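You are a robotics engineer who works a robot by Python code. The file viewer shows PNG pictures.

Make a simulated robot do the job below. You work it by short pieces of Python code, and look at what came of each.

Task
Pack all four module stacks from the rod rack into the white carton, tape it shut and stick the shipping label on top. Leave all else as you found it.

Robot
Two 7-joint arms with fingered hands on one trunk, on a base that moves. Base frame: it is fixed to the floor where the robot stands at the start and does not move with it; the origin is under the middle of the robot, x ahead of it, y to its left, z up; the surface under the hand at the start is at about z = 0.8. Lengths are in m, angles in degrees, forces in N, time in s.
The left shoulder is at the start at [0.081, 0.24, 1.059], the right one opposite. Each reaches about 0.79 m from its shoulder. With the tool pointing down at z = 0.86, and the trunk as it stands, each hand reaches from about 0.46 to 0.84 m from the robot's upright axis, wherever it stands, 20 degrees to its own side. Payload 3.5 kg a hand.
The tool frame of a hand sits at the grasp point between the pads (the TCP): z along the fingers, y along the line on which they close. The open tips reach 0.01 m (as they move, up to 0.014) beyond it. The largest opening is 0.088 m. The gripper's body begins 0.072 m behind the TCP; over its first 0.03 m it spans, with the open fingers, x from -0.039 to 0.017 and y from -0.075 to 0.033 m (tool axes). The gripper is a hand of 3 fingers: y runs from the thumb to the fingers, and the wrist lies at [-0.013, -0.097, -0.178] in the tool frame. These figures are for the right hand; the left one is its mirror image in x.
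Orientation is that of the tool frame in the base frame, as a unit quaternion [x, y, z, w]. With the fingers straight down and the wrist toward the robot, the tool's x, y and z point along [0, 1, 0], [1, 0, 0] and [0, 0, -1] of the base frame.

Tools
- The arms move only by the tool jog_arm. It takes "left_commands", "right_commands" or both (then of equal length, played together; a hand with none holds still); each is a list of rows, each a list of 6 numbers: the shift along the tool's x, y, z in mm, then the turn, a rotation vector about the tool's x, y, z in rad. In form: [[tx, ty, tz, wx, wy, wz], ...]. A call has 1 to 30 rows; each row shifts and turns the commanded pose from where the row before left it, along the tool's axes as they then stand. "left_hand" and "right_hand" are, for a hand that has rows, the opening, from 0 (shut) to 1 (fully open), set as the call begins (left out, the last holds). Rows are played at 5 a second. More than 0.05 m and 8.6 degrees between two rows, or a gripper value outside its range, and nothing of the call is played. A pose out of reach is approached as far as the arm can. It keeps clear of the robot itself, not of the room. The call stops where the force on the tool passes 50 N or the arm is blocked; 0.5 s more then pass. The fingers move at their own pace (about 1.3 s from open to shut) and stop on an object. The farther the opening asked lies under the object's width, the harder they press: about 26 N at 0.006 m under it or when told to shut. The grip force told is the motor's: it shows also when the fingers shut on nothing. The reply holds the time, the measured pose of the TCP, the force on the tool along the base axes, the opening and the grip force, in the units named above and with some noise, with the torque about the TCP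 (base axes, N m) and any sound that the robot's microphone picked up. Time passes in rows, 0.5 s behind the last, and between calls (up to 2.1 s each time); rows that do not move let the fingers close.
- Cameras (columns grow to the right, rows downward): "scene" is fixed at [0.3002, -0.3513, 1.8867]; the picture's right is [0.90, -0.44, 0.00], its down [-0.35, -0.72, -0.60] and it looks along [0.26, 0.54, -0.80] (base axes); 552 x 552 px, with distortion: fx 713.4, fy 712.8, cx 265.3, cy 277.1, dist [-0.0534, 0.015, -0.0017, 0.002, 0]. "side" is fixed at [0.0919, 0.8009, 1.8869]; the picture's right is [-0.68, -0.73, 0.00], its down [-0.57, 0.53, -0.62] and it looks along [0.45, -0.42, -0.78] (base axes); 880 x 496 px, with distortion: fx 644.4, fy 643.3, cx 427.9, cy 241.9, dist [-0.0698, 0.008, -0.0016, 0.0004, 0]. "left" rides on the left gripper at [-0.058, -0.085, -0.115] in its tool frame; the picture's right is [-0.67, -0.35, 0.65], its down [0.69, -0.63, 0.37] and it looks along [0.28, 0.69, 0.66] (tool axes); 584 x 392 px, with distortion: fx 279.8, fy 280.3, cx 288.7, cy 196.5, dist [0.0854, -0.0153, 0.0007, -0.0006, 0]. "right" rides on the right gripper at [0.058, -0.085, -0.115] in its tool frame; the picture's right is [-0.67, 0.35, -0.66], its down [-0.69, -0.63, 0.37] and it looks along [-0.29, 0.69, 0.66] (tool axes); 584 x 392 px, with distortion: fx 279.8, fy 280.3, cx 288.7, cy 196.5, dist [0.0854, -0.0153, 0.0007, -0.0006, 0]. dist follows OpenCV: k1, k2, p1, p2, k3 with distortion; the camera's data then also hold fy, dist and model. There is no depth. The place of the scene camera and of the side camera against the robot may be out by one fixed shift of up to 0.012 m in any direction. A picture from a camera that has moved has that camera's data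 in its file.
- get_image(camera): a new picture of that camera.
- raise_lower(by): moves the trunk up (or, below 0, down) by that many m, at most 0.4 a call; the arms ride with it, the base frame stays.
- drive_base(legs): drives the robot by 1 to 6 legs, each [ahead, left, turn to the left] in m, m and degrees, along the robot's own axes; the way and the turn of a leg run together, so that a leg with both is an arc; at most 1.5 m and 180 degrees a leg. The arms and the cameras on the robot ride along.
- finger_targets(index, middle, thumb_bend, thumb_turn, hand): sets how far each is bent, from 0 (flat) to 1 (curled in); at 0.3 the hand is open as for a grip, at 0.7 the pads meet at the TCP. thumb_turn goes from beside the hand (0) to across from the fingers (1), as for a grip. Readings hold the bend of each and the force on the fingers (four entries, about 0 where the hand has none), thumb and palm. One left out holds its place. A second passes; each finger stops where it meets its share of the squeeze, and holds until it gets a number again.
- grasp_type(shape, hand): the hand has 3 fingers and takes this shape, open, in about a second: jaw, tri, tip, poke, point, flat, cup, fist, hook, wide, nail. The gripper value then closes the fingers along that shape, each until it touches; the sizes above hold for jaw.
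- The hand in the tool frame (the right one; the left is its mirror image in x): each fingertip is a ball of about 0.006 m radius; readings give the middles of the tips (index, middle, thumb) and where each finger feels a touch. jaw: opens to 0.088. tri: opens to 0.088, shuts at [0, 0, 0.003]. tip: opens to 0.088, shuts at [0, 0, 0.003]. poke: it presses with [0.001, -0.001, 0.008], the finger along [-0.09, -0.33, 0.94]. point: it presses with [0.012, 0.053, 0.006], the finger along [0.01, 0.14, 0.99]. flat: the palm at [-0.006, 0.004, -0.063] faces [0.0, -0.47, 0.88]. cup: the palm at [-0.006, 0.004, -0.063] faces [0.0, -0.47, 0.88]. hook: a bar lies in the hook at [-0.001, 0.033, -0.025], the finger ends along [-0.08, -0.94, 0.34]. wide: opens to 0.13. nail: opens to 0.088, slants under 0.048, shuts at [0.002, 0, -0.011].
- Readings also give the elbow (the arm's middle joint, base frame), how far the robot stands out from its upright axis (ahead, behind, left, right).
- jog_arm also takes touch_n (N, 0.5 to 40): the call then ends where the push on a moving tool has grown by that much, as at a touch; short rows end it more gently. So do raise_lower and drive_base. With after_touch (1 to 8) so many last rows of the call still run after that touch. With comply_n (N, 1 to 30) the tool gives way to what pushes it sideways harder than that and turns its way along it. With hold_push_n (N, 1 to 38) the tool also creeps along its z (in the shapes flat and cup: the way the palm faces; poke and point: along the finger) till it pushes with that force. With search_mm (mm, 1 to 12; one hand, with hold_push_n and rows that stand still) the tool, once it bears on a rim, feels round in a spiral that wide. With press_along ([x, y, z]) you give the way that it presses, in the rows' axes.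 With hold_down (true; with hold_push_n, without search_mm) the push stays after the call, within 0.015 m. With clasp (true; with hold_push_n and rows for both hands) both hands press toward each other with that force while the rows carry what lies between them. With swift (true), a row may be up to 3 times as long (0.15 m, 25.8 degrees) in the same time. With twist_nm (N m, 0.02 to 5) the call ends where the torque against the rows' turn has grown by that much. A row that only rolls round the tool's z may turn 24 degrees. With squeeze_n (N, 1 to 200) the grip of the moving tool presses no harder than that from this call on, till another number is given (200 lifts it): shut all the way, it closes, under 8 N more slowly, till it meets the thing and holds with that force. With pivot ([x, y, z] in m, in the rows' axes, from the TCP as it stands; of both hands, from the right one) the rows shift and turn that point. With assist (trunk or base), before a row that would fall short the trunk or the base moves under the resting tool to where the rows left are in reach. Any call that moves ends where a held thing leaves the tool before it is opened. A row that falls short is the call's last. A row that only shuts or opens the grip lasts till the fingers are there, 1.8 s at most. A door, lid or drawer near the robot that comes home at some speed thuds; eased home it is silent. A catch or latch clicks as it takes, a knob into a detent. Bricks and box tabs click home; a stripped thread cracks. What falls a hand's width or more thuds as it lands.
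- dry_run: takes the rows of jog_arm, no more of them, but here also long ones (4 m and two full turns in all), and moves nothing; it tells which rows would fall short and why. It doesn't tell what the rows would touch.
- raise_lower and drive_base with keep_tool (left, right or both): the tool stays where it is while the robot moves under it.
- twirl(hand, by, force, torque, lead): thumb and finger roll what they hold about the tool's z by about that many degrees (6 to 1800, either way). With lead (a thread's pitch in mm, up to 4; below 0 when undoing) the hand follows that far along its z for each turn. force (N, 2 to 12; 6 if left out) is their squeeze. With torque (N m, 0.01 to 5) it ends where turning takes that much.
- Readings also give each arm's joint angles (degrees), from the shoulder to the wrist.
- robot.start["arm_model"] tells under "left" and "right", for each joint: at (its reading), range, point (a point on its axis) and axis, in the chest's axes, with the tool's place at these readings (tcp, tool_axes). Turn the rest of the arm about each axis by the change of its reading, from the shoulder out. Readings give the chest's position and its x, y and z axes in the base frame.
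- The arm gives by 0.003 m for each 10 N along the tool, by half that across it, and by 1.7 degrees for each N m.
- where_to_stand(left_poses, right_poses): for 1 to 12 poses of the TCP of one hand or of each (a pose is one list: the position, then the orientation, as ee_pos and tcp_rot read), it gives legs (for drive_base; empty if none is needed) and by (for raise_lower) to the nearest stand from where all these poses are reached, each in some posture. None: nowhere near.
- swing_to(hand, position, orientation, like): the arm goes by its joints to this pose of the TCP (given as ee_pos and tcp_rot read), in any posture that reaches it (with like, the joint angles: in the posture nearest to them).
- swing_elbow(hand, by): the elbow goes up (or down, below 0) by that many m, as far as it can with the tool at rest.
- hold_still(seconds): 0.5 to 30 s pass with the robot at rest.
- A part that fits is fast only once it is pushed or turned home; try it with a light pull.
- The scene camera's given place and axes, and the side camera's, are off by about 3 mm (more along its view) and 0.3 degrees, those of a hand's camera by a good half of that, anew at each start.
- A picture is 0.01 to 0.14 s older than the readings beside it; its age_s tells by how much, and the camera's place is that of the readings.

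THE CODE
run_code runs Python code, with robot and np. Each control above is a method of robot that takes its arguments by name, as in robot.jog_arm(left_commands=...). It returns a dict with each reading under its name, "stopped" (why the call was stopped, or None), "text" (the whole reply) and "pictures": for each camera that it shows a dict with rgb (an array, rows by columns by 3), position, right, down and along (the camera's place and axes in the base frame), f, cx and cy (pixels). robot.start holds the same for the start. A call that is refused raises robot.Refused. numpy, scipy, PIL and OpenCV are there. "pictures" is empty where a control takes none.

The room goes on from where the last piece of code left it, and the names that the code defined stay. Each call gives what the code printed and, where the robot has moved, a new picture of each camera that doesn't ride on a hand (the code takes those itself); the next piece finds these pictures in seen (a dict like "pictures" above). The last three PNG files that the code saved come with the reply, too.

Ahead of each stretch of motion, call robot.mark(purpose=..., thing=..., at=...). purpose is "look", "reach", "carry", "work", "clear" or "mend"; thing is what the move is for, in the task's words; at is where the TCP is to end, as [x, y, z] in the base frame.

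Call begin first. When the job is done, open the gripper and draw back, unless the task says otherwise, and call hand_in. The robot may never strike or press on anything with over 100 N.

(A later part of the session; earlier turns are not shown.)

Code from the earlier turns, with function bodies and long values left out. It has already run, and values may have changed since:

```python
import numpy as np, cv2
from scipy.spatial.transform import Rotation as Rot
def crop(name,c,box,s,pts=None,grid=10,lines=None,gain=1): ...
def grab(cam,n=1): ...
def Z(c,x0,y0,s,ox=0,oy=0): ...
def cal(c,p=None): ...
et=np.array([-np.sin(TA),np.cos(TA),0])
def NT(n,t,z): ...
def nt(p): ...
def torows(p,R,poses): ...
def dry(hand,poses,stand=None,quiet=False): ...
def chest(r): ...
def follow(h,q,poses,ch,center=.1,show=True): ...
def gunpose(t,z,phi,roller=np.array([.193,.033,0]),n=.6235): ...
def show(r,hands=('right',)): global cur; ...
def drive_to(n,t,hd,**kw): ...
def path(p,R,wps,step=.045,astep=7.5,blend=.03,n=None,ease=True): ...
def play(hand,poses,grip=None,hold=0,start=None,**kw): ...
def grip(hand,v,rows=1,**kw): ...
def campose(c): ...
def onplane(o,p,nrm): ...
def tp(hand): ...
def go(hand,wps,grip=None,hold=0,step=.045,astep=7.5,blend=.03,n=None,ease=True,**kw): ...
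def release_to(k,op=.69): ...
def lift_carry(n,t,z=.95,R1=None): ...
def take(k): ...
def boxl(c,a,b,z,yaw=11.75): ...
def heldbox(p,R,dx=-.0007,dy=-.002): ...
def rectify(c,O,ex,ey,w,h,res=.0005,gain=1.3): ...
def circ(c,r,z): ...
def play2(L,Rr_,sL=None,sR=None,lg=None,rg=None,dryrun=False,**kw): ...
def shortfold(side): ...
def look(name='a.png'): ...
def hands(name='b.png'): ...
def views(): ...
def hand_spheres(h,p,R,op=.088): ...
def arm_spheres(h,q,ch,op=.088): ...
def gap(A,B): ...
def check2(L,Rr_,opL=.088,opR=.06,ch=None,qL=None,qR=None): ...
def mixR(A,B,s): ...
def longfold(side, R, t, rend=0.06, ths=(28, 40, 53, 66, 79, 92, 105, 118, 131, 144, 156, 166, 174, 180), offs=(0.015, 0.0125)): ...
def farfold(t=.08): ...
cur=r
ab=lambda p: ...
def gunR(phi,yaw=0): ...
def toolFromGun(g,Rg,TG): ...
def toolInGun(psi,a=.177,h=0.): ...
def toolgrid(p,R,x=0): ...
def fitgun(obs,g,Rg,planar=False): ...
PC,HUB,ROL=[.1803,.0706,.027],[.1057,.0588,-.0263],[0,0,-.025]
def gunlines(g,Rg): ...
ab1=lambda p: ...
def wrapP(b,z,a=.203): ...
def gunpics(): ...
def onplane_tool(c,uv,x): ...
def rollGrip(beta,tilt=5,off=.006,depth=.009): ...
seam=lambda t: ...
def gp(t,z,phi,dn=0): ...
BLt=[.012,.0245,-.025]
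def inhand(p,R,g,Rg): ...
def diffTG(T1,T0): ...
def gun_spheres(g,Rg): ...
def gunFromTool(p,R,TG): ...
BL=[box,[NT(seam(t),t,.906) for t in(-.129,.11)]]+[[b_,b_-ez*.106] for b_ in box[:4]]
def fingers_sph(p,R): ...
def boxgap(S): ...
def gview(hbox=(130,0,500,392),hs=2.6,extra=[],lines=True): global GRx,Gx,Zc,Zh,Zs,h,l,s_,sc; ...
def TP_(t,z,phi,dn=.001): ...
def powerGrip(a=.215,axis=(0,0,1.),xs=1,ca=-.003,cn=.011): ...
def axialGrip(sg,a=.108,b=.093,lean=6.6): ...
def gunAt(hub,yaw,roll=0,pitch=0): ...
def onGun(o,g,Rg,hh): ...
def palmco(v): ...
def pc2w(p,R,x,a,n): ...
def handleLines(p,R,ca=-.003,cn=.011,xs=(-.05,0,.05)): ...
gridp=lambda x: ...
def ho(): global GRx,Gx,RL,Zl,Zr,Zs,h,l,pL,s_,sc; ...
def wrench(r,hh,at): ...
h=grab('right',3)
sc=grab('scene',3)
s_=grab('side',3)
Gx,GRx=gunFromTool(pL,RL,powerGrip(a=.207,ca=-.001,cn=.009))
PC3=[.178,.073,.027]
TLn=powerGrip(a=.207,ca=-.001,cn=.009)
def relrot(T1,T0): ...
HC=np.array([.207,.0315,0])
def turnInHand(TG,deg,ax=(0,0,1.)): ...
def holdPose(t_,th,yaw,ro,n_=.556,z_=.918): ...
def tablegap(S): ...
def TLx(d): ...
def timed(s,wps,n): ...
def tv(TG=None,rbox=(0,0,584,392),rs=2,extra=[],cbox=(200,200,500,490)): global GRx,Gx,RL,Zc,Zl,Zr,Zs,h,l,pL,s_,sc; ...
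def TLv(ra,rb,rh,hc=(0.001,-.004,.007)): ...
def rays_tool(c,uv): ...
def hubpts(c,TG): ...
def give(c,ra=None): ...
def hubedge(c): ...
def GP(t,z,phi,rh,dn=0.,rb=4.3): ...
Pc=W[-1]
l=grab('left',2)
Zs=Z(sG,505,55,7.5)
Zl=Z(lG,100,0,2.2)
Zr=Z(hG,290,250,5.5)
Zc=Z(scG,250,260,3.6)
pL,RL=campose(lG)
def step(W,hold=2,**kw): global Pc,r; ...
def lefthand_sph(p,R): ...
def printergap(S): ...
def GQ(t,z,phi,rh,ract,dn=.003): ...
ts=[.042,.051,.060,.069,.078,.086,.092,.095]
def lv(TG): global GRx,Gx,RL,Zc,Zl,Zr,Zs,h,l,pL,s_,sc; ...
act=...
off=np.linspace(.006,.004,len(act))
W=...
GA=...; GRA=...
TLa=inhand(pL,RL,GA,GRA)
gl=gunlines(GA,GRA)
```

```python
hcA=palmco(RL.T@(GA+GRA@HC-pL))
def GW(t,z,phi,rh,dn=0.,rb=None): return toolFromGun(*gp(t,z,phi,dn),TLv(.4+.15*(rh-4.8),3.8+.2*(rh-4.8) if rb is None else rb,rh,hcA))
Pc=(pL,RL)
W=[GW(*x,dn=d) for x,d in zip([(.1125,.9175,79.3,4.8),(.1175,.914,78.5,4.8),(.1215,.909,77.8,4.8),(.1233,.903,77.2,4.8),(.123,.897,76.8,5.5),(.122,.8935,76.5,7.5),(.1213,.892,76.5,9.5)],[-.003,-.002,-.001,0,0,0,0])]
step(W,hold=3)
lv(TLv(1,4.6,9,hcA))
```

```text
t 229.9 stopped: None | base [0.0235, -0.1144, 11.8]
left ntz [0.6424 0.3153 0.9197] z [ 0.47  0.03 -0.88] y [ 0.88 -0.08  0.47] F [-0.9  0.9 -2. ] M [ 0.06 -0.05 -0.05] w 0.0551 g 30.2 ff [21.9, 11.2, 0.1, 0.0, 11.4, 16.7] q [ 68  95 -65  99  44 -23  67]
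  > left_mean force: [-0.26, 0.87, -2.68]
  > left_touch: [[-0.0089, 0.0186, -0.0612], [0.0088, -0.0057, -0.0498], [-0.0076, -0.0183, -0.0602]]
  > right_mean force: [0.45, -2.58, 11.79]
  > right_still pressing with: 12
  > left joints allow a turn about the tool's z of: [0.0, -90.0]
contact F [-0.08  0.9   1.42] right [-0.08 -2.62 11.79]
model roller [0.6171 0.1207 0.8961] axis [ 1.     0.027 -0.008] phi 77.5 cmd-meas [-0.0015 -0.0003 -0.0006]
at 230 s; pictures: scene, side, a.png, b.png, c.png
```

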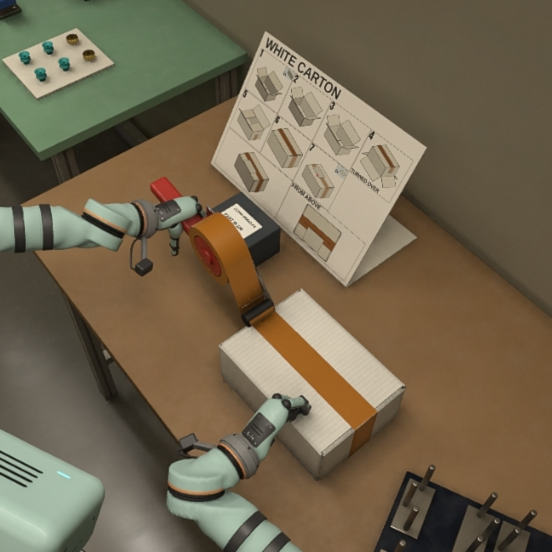

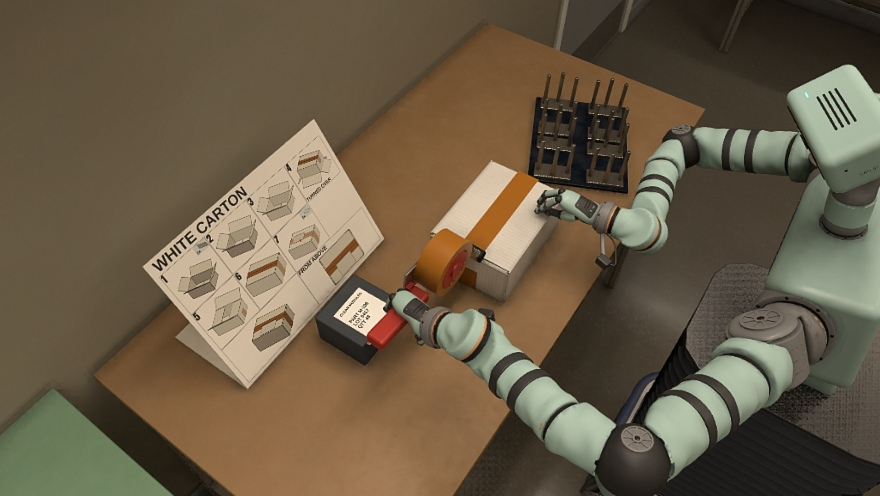

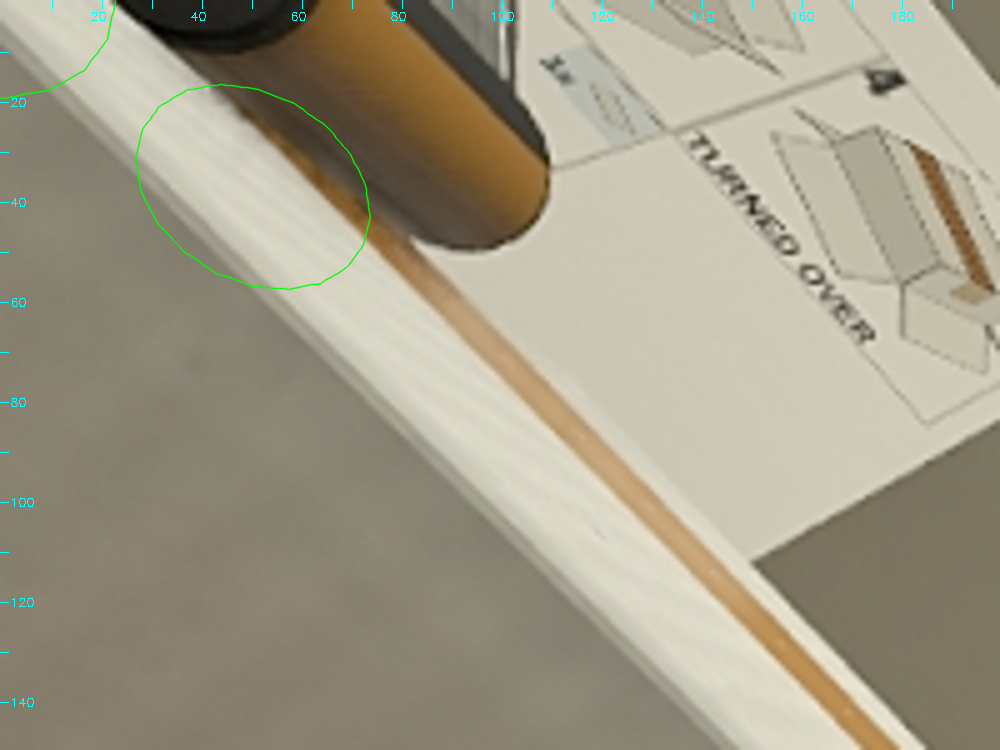

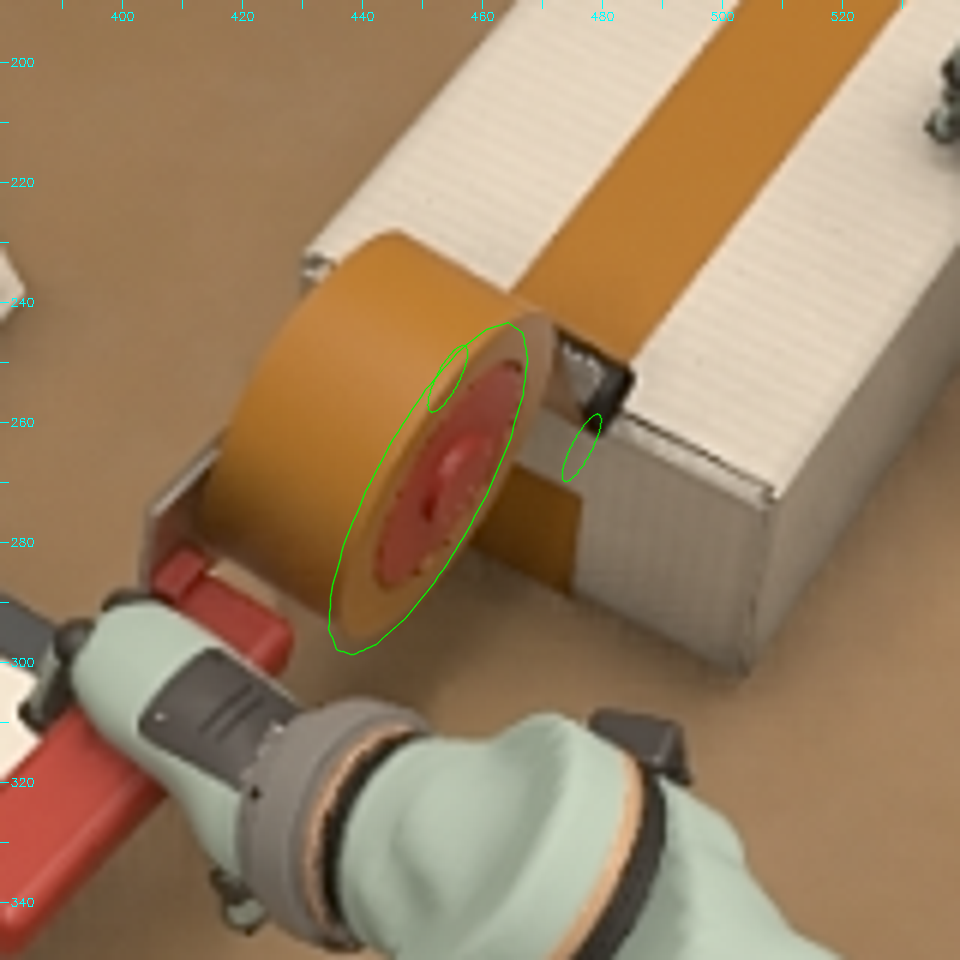

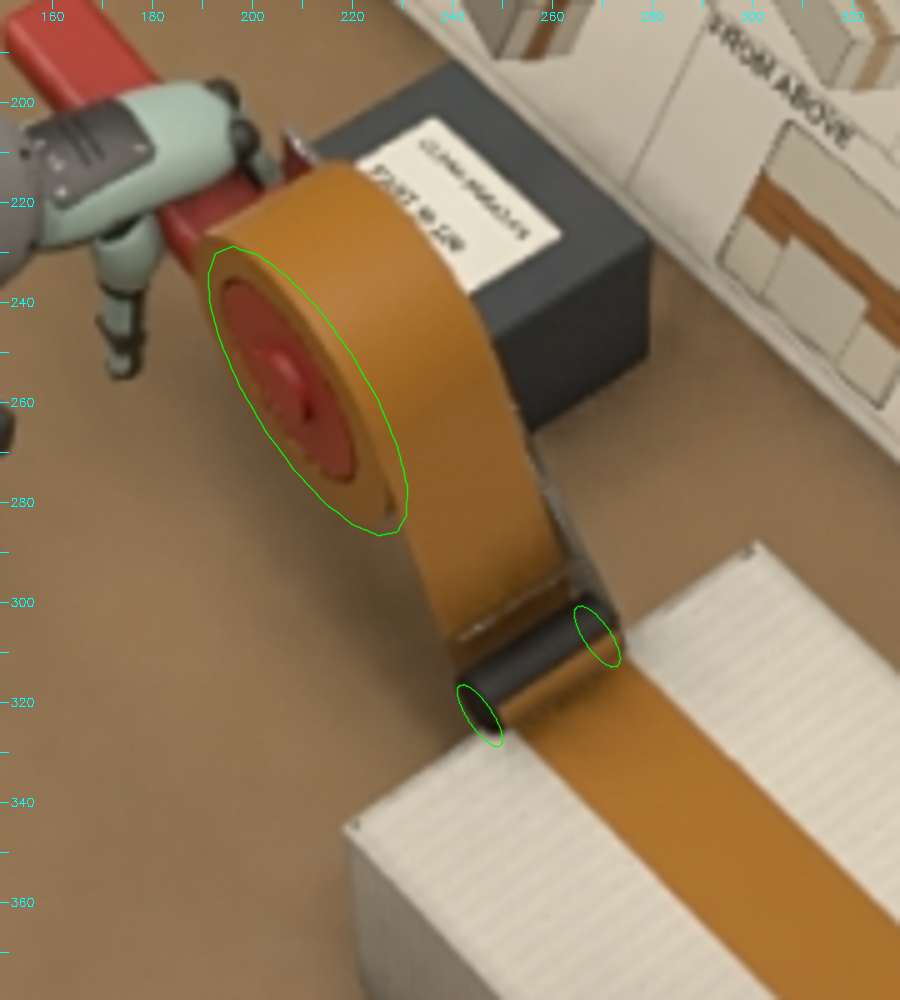

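```python
GA,GRA=fitgun([(Zc(478,707),ROL),(Zc(277,382),HUB),(Zc(286,126),PC3),(Zs(611,401),ROL),(Zs(449,478),HUB),(Zs(148,516),PC3)],Gx,GRx)
TLa=inhand(pL,RL,GA,GRA)
print('in hand',relrot(TLa,TLn),palmco(RL.T@(GA+GRA@HC-pL)),'roller',nt(GA),'axis',nt(GRA[:,2]),'phi',np.degrees(np.arctan2(GRA[:,0]@et,GRA[2,0])),'HC',nt(GA+GRA@HC))
gl=gunlines(GA,GRA)
crop('a.png',cal(h),(0,0,200,150),5,gain=1.4,lines=gl[:2]+[[NT(n_,.111,.902) for n_ in(.53,.7)],[NT(n_,.107,.906) for n_ in(.53,.7)]])
crop('b.png',cal(s_),(440,225,520,305),12,gain=1.3,lines=gl[:2]+[[NT(n_,.111+.03*(n_-.617),.902) for n_ in(.53,.7)]])
```

```text
px res [-0.3 -0.9  1.  -0.4  0.1  0.5  0.3  0.1  0.2  0.8  0.6 -0.1]
in hand [0.2 3.3 2.8] [ 0.0011 -0.006   0.0078] roller [0.6114 0.1133 0.9175] axis [ 1.      0.004  -0.0006] phi 83.67525345089292 HC [0.6106 0.3156 0.9716]
at 230 s; pictures: a.png, b.png
```

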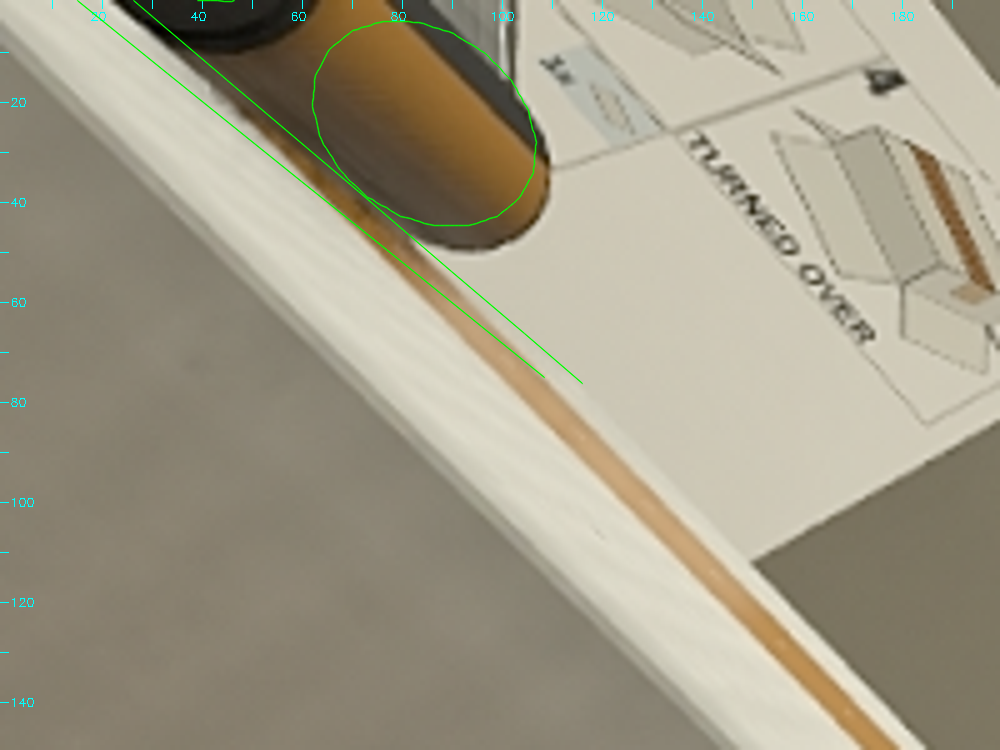

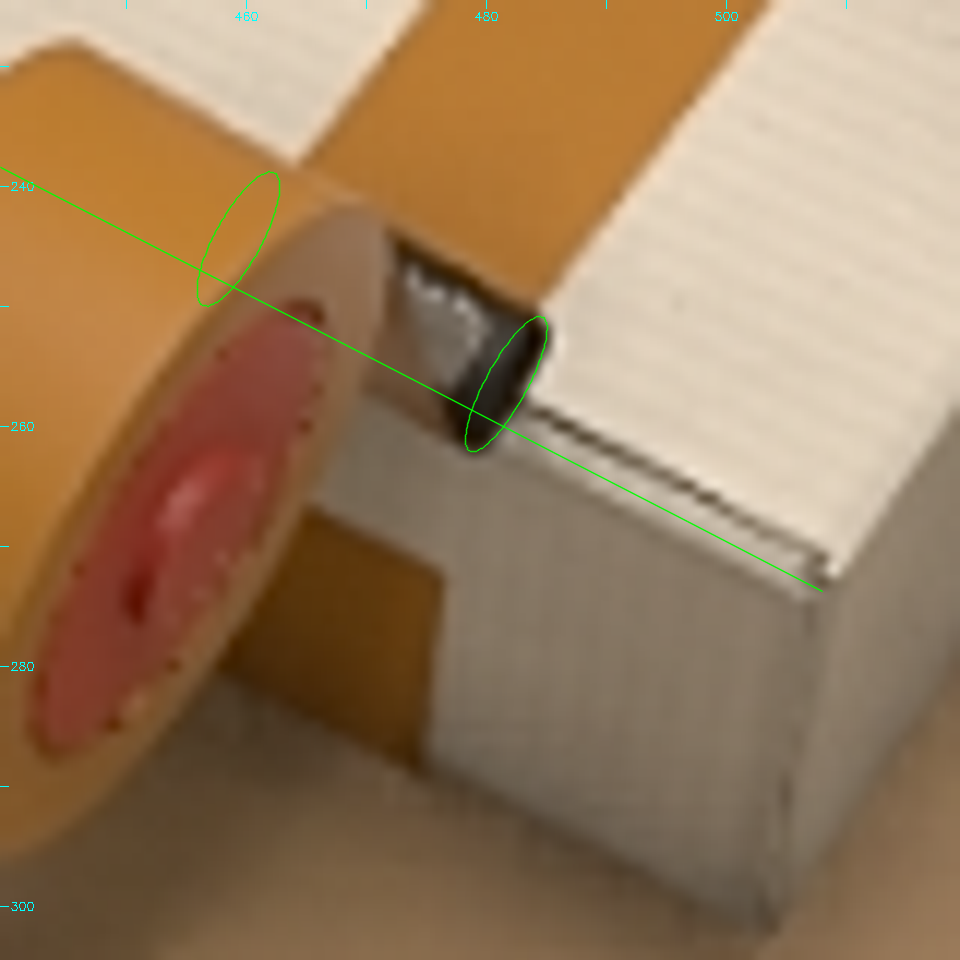

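```python
import inspect
lv(TLa)
```

```text
model roller [0.6114 0.1133 0.9175] axis [ 1.     0.004 -0.001] phi 83.7 cmd-meas [-0.0015 -0.0003 -0.0006]
at 230 s; pictures: a.png, b.png, c.png
```

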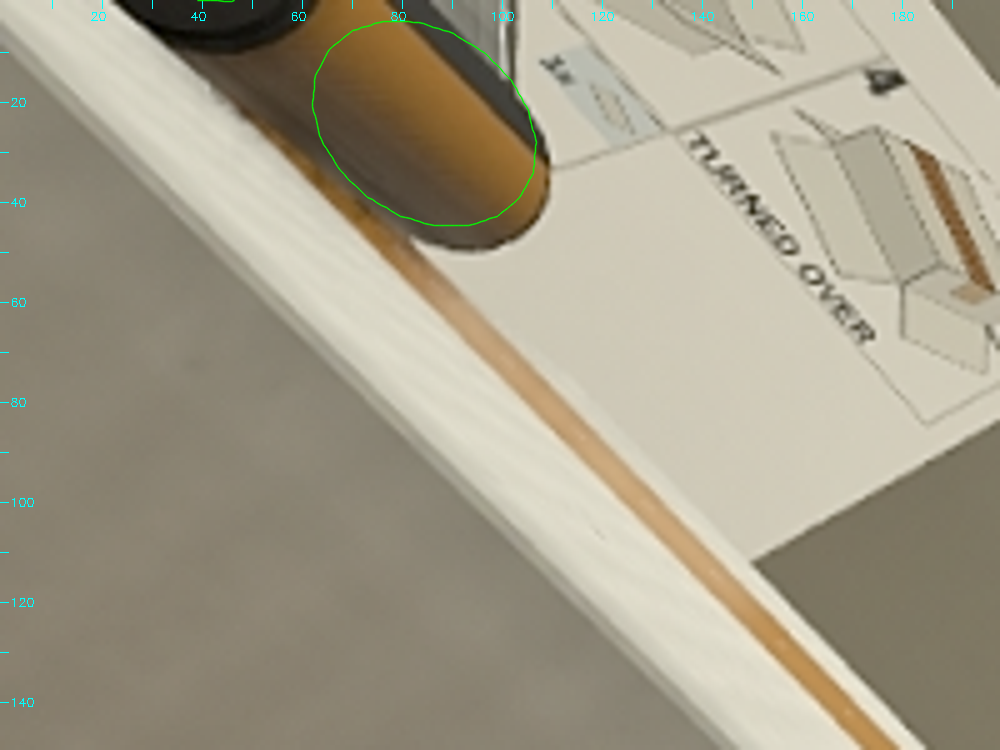

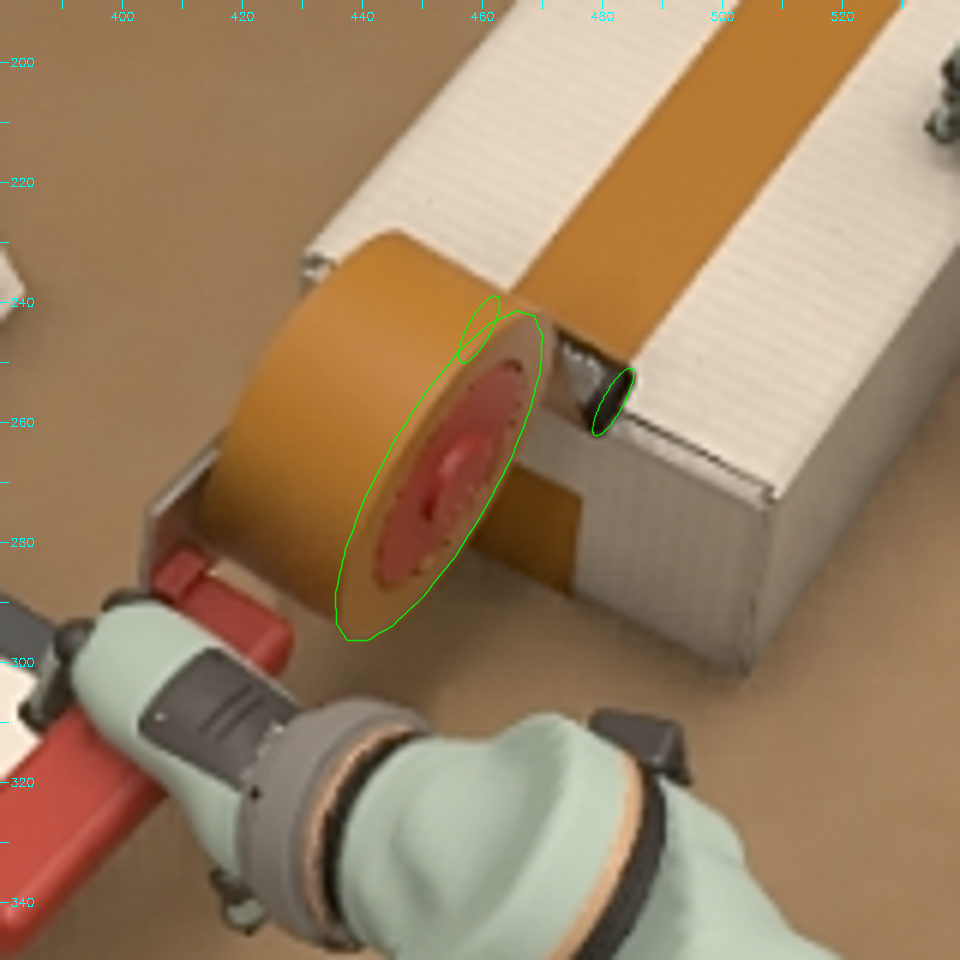

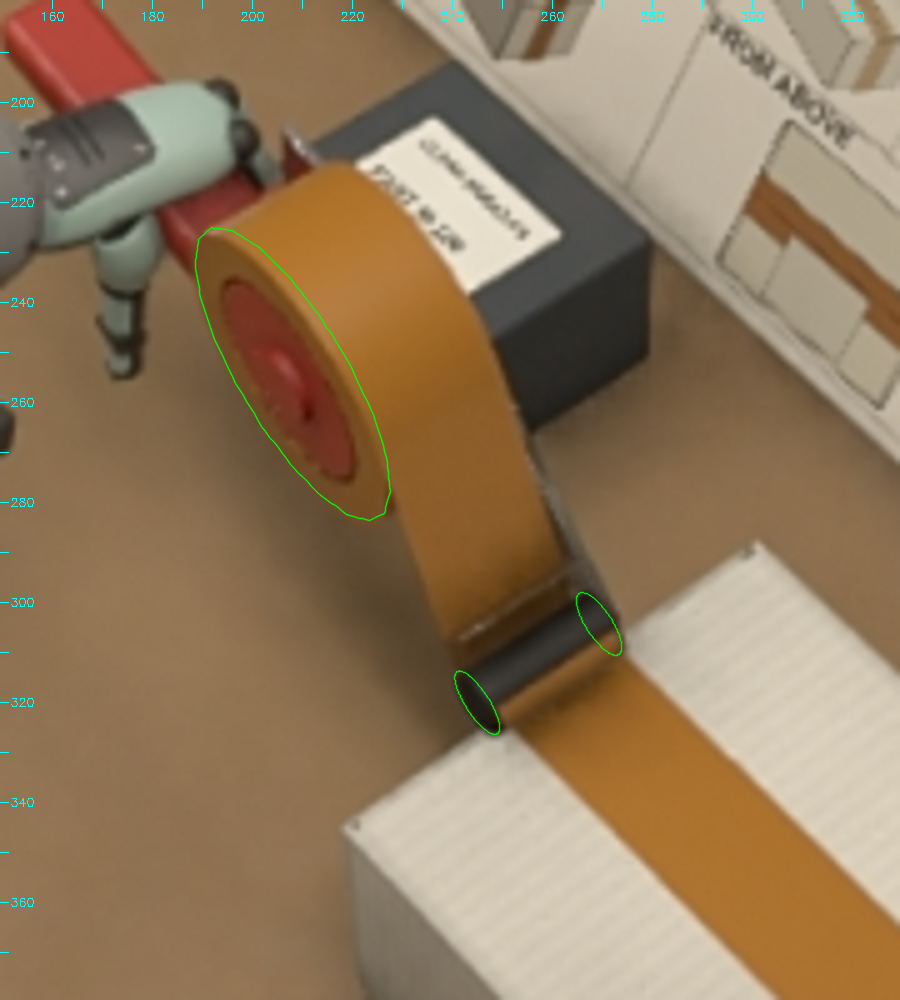

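```python
hcA=np.array([.0011,-.006,.0078])
W0=GW(.1133,.9175,83.7,2.8,dn=-.005,rb=3.3)
print(nt(W0[0]-pL),np.degrees(Rot.from_matrix(W0[1]@RL.T).as_rotvec()).round(2), nt(Pc[0]-pL))
for a in [(.128,.914,81,4.8),(.128,.892,76,4.8),(.123,.890,74,12),(.123,.858,74,12)]:
    W=GW(*a,dn=-.002);print(a,nt(W[0]),nt(W[1][:,2]).round(2),nt(W[1][:,1]).round(2))
```

```text
[-0.0052  0.0008 -0.0001] [-0.04  0.08  1.52] [-0.0015 -0.0003 -0.0006]
(0.128, 0.914, 81, 4.8) [0.6402 0.3288 0.9279] [ 0.47  0.05 -0.88] [ 0.88 -0.07  0.47]
(0.128, 0.892, 76, 4.8) [0.6403 0.3268 0.9232] [ 0.47  0.12 -0.87] [ 0.88 -0.11  0.46]
(0.123, 0.89, 74, 12) [0.6412 0.3135 0.928 ] [ 0.48  0.03 -0.88] [ 0.87 -0.09  0.48]
(0.123, 0.858, 74, 12) [0.6412 0.3135 0.896 ] [ 0.48  0.03 -0.88] [ 0.87 -0.09  0.48]
at 230 s; pictures: none, as the robot has not moved
```

```python
dn=-.003
W=timed(Pc,[(2,GW(.127,.915,82,4.6,dn)),(5,GW(.128,.894,76.5,4.8,dn)),(6,GW(.1235,.893,76,5.5,dn)),(9,GW(.123,.891,74,11.5,dn))],9)
for w in W: print(nt(w[0]),printergap(lefthand_sph(*w)))
robot.mark(purpose='work',thing='tape round the left edge of the carton',at=[float(x) for x in W[-1][0]])
step(W,hold=2)
lv(TLv(1.4,5.1,11.5,hcA))
```

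```text
[0.6403 0.3218 0.9233] 0.0436
[0.6396 0.3258 0.9244] 0.0448
[0.6393 0.3276 0.9246] 0.0452
[0.6393 0.3272 0.9242] 0.0451
[0.6394 0.3254 0.924 ] 0.045
[0.6395 0.3225 0.9246] 0.045
[0.6397 0.3192 0.9259] 0.0452
[0.6399 0.3165 0.9274] 0.0455
[0.6401 0.314  0.929 ] 0.0458
t 232.2 stopped: None | base [0.0235, -0.1143, 11.8]
left ntz [0.6416 0.3143 0.9278] z [ 0.48  0.04 -0.88] y [ 0.87 -0.09  0.48] F [ 0.6  4.4 -4.2] M [ 0.55 -0.14 -0.07] w 0.0542 g 37.2 ff [24.8, 13.2, 0.0, 0.1, 8.6, 28.8] q [ 68  96 -65 100  45 -24  66]
  > left_mean force: [-1.11, 4.95, -3.8]
  > left_touch: [[-0.0012, -0.0064, -0.0475], [0.0078, -0.0061, -0.0495], [-0.007, -0.0187, -0.0606]]
  > right_mean force: [0.16, -4.48, 11.88]
  > right_still pressing with: 12
  > left joints allow a turn about the tool's z of: [0.0, -90.0]
  > heard: rip
contact F [-0.08  5.07  0.3 ] right [-0.75 -4.42 11.88]
model roller [0.6152 0.1243 0.8918] axis [ 0.999  0.033 -0.002] phi 73.8 cmd-meas [-0.0015 -0.0013 -0.0012]
at 232 s; pictures: scene, side, a.png, b.png, c.png
```

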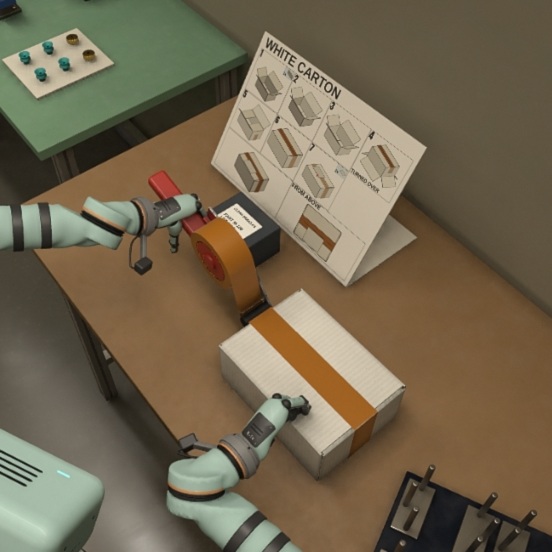

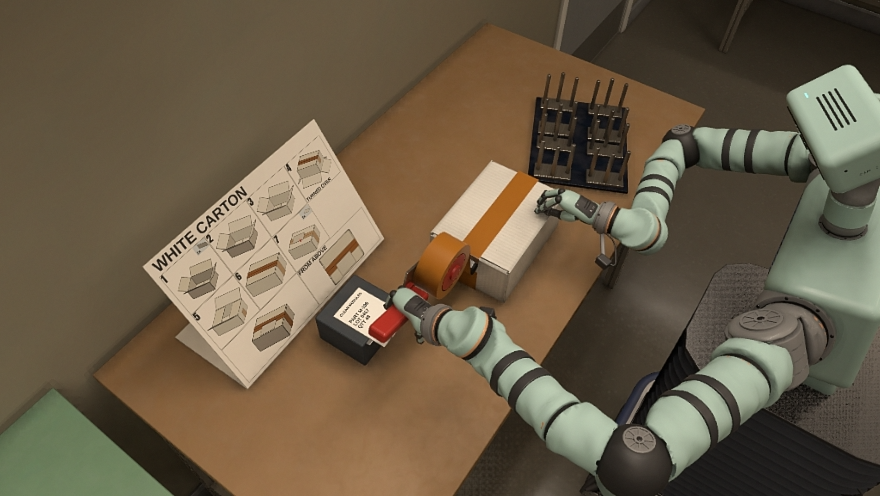

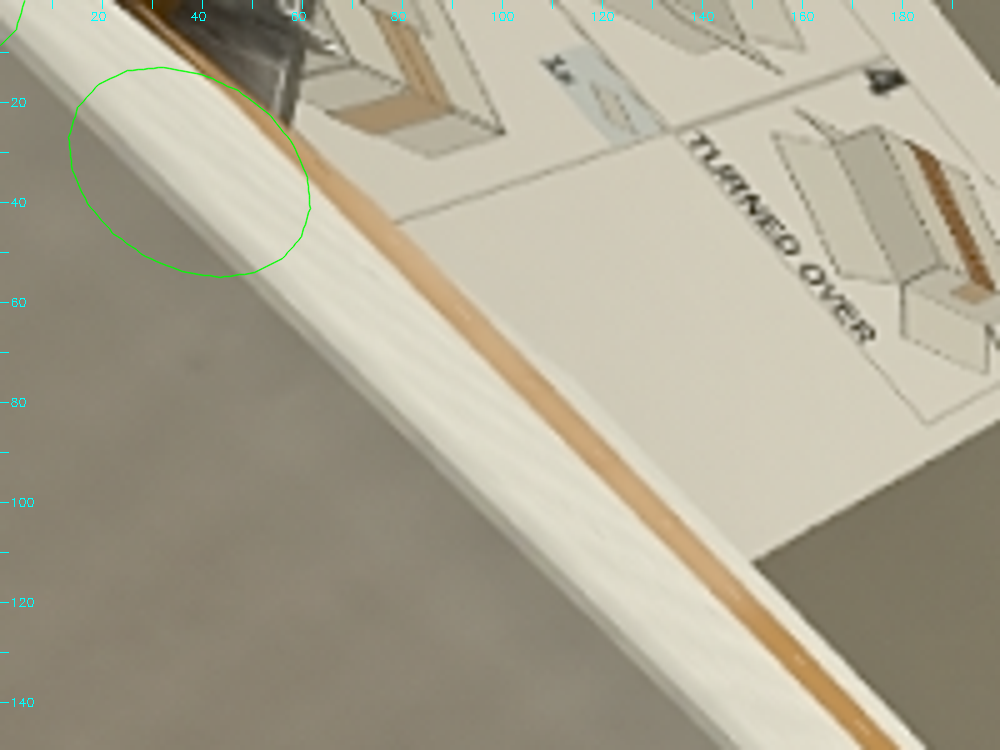

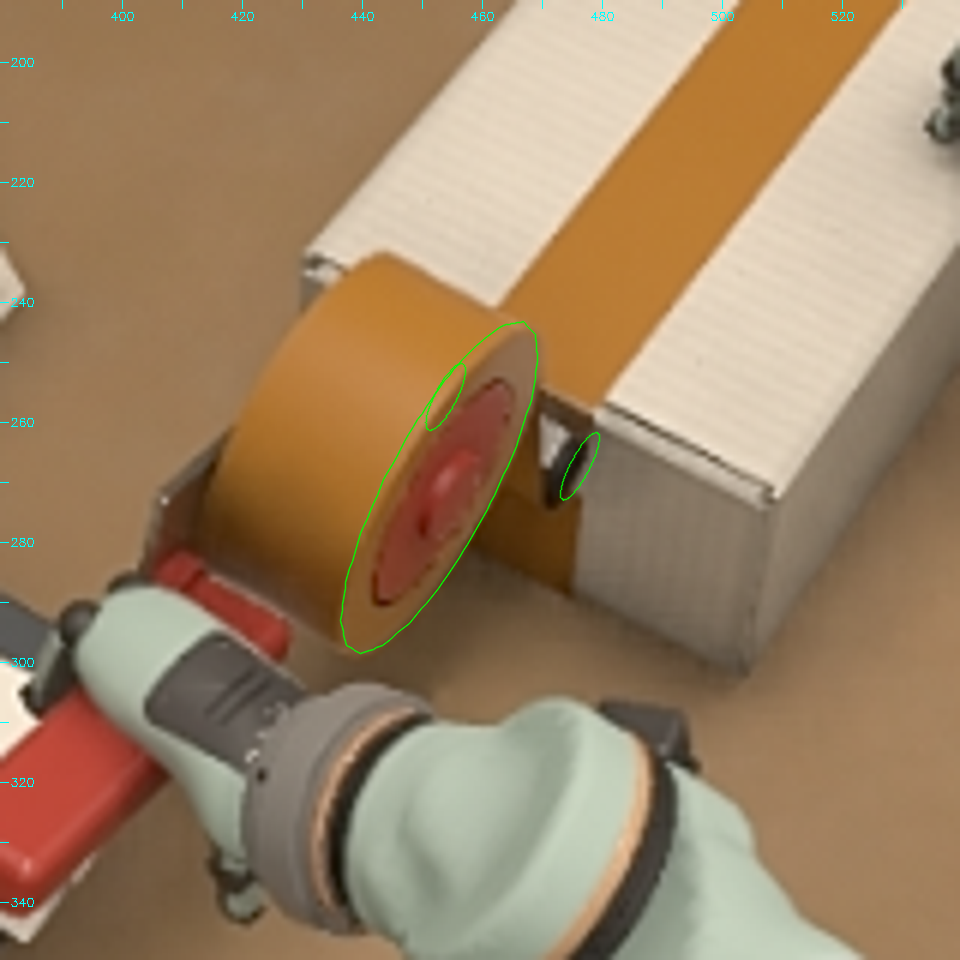

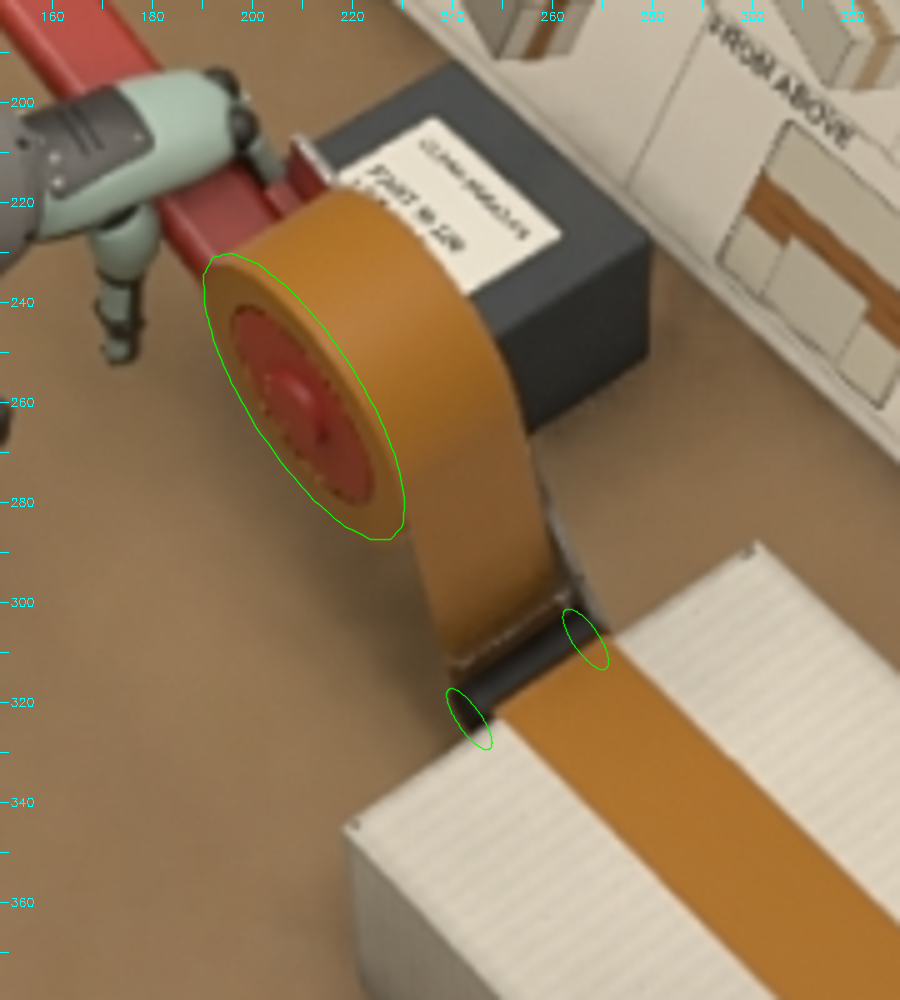

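```python
dn=-.004
seq=[(.123,.870,71,12.2),(.123,.846,66,13),(.123,.845,50,12),(.123,.845,38,10),(.126,.845,30,10)]
Ws=[GW(*a,dn) for a in seq]
for a,w in zip(seq,Ws):
    g,Rg=gp(*a[:3],dn);print(a,nt(w[0]),'hand-printer',printergap(lefthand_sph(*w)),'gun-printer',printergap(gun_spheres(g,Rg)),'hand-box',boxgap(lefthand_sph(*w)))
follow('left',np.array(cur['left_joint angles']),Ws,chest(cur))
dry('left',Ws)
```

```text
(0.123, 0.87, 71, 12.2) [0.6393 0.311  0.9179] hand-printer 0.0426 gun-printer 0.0418 hand-box 0.1375
(0.123, 0.846, 66, 13) [0.6395 0.3054 0.91  ] hand-printer 0.0409 gun-printer 0.0347 hand-box 0.1245
(0.123, 0.845, 50, 12) [0.6401 0.2816 0.9569] hand-printer 0.0659 gun-printer 0.063 hand-box 0.1074
(0.123, 0.845, 38, 10) [0.6408 0.2566 0.9883] hand-printer 0.0951 gun-printer 0.085 hand-box 0.0955
(0.126, 0.845, 30, 10) [0.6413 0.2384 1.0054] hand-printer 0.1129 gun-printer 0.0968 hand-box 0.0912
   [ 66  94 -64  99  41 -26  69] err 0.000 elbow [0.2 0.4 1.1]
   [ 66  93 -63 101  37 -30  70] err 0.000 elbow [0.21 0.4  1.1 ]
   [ 75  91 -64 108  44 -52  61] err 0.000 elbow [0.22 0.39 1.11]
   [ 81  86 -65 111  47 -70  57] err 0.000 elbow [0.25 0.38 1.11]
   [ 85  83 -65 112  49 -80  54] err 0.000 elbow [0.27 0.37 1.11]
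every row is in reach
left fingertips at the last pose, as now bent (base frame): [[0.557, 0.33, 1.03], [0.556, 0.336, 1.038], [0.517, 0.37, 0.989]]
at 232 s; pictures: scene, side
```

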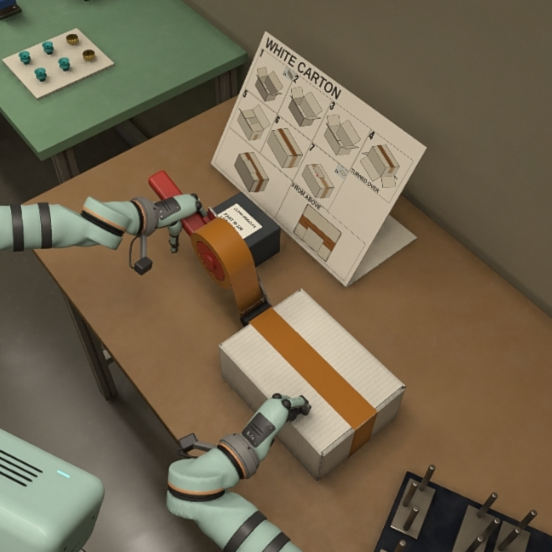

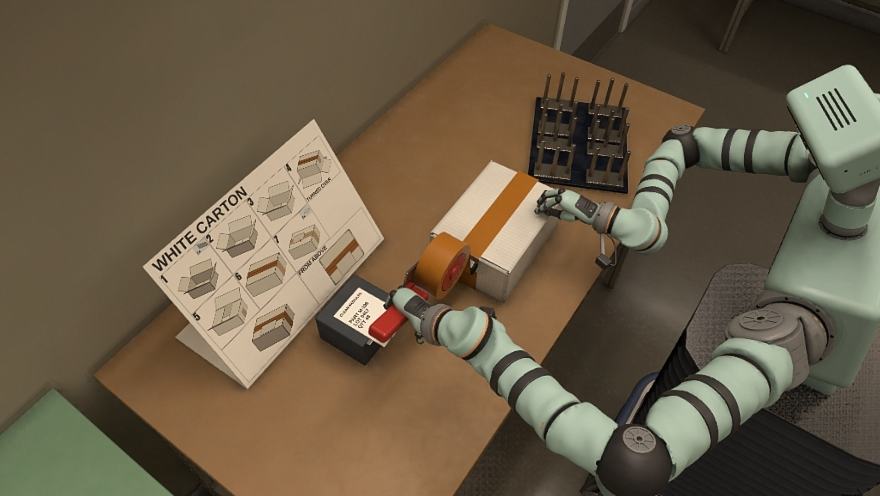

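```python
dn=-.004
W=timed(Pc,[(1.5,GW(.123,.885,73.5,12.1,dn)),(8,GW(.123,.847,70,12.9,dn))],8)
robot.mark(purpose='work',thing='tape down the left wall of the carton',at=[float(x) for x in W[-1][0]])
step(W,hold=2)
lv(TLv(1.6,5.4,12.9,hcA))
```

```text
t 234.3 stopped: None | base [0.0235, -0.1144, 11.8]
left ntz [0.6404 0.3122 0.8955] z [ 0.48  0.08 -0.87] y [ 0.87 -0.12  0.47] F [-0.3  5.4 -3.4] M [ 0.51 -0.11 -0.1 ] w 0.0538 g 38.3 ff [24.7, 13.7, 0.0, 0.1, 8.6, 29.6] q [ 62  93 -61 100  35 -26  72]
  > left_mean force: [-1.0, 4.78, -3.82]
  > left_touch: [[-0.0012, -0.0071, -0.047], [0.0084, -0.0056, -0.0497], [-0.0076, -0.0187, -0.0616]]
  > right_mean force: [0.4, -3.97, 11.86]
  > right_still pressing with: 12
  > left joints allow a turn about the tool's z of: [10.0, -100.0]
  > heard: rip, snap, rip
contact F [-0.01  4.88  0.28] right [-0.41 -3.97 11.86]
model roller [0.6139 0.1243 0.8468] axis [ 1.     0.031 -0.004] phi 69.9 cmd-meas [-0.0017 -0.0013 -0.0001]
at 234 s; pictures: scene, side, a.png, b.png, c.png
```

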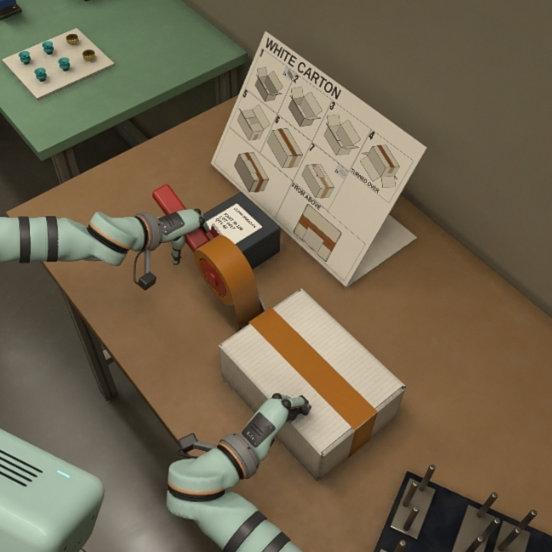

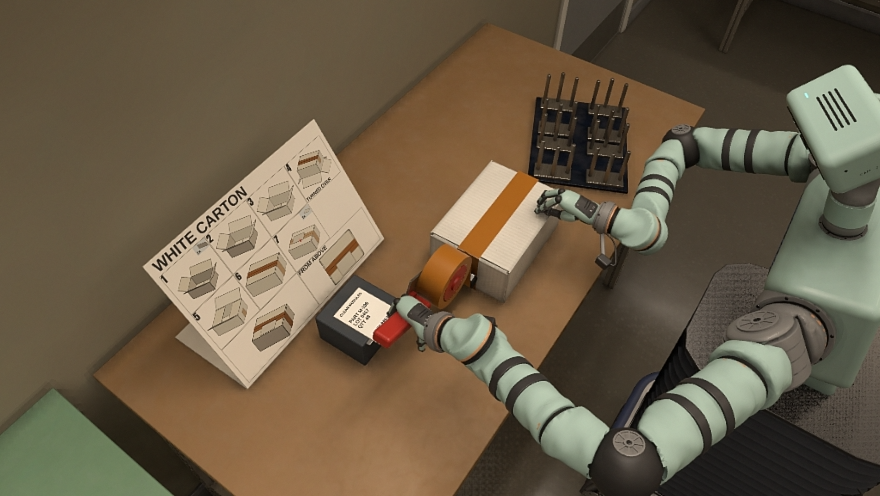

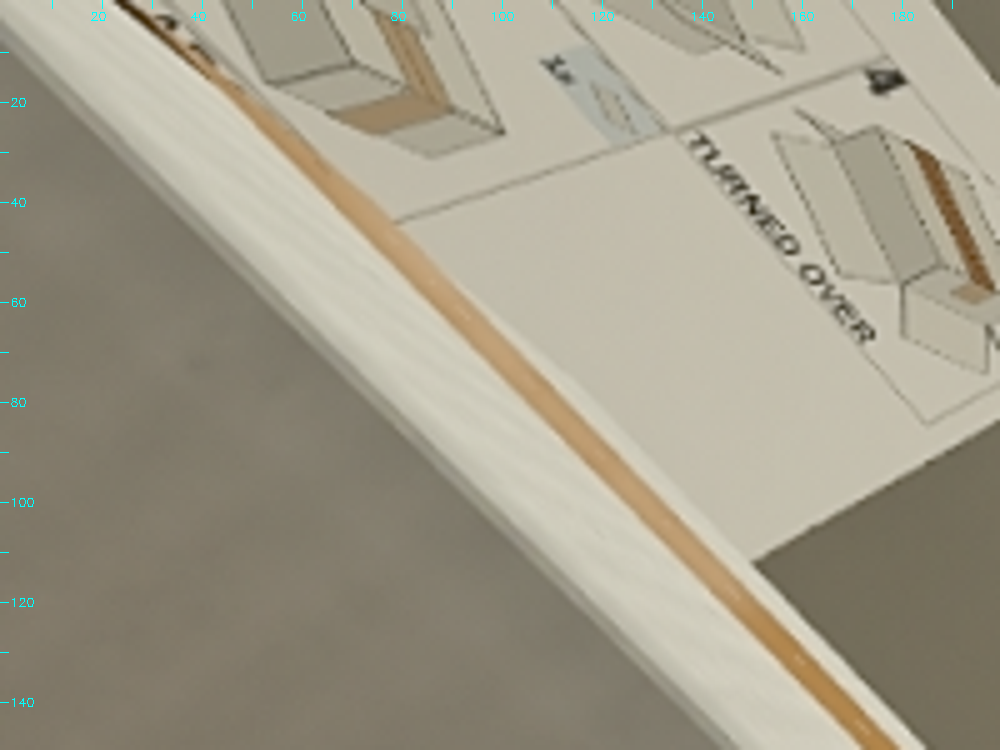

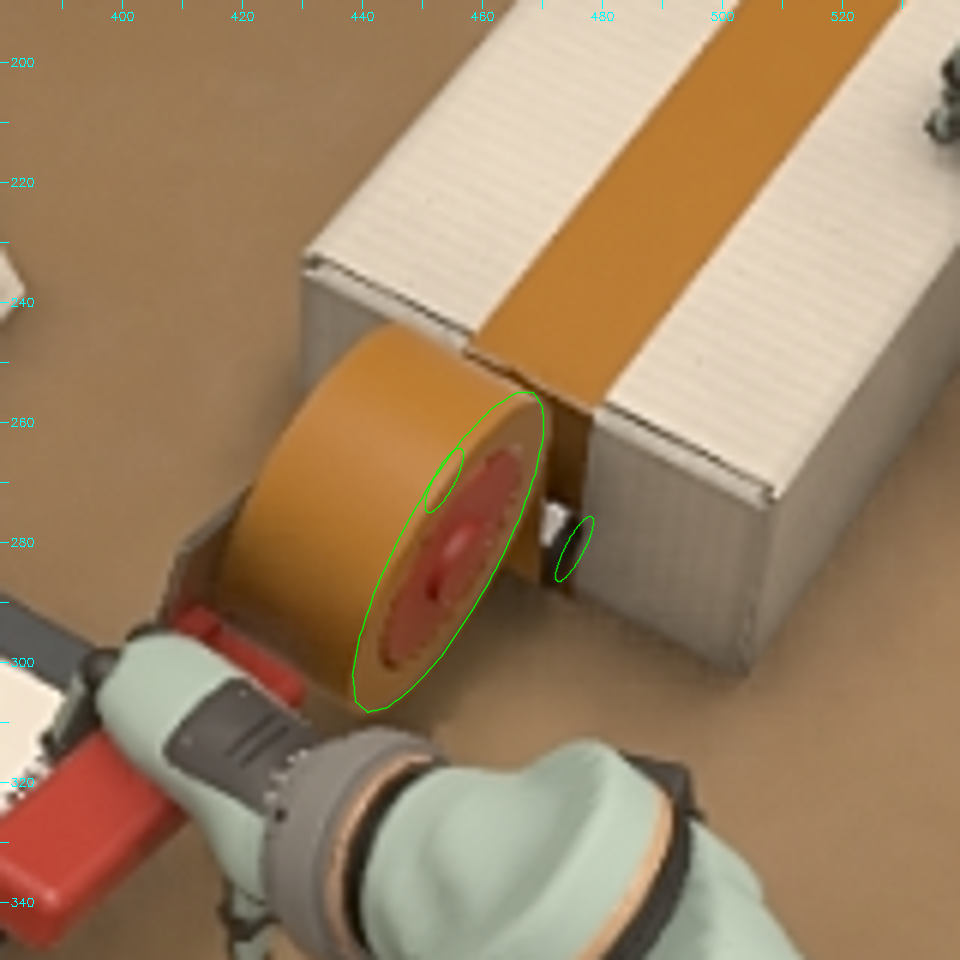

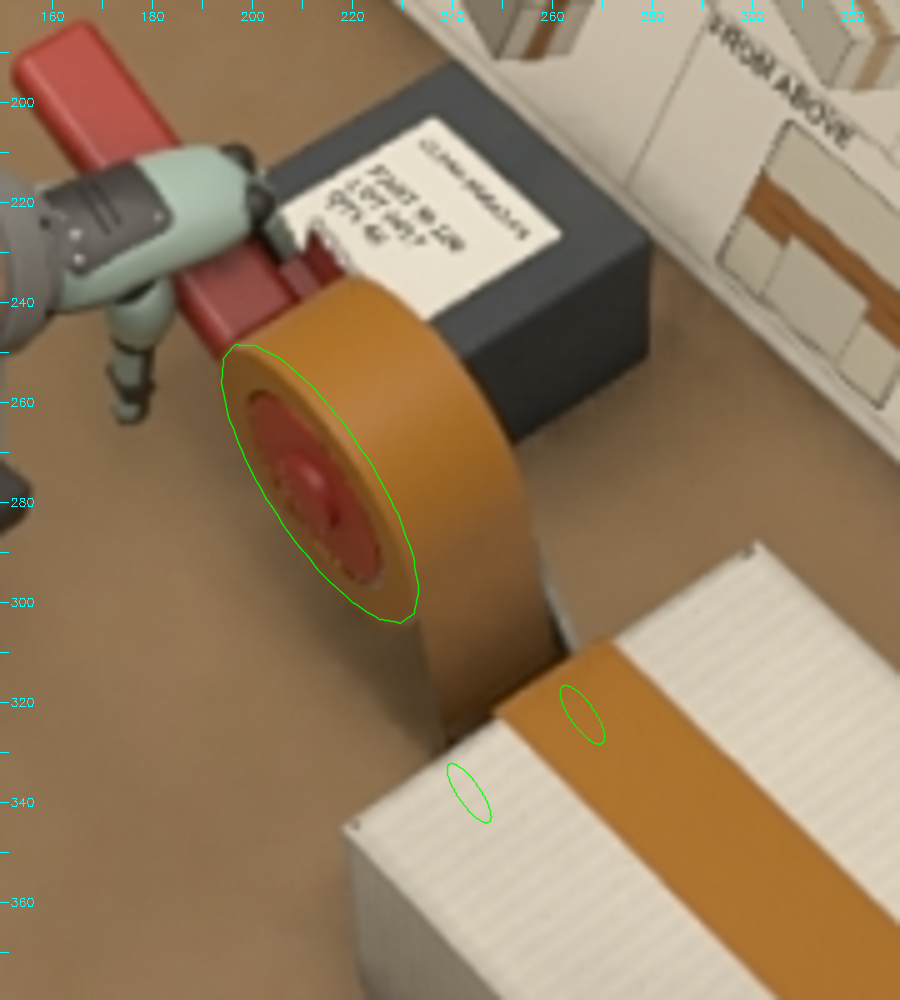

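```python
s_=grab('side',6);l=grab('left',3);h=grab('right',3)
crop('a.png',cal(s_),(440,230,500,300),14,gain=1.5,grid=5)
crop('b.png',cal(l),(0,0,584,392),1.8,gain=1.3,grid=50)
crop('c.png',cal(h),(0,0,80,60),12,gain=1.4)
```

```text
at 234 s; pictures: a.png, b.png, c.png
```

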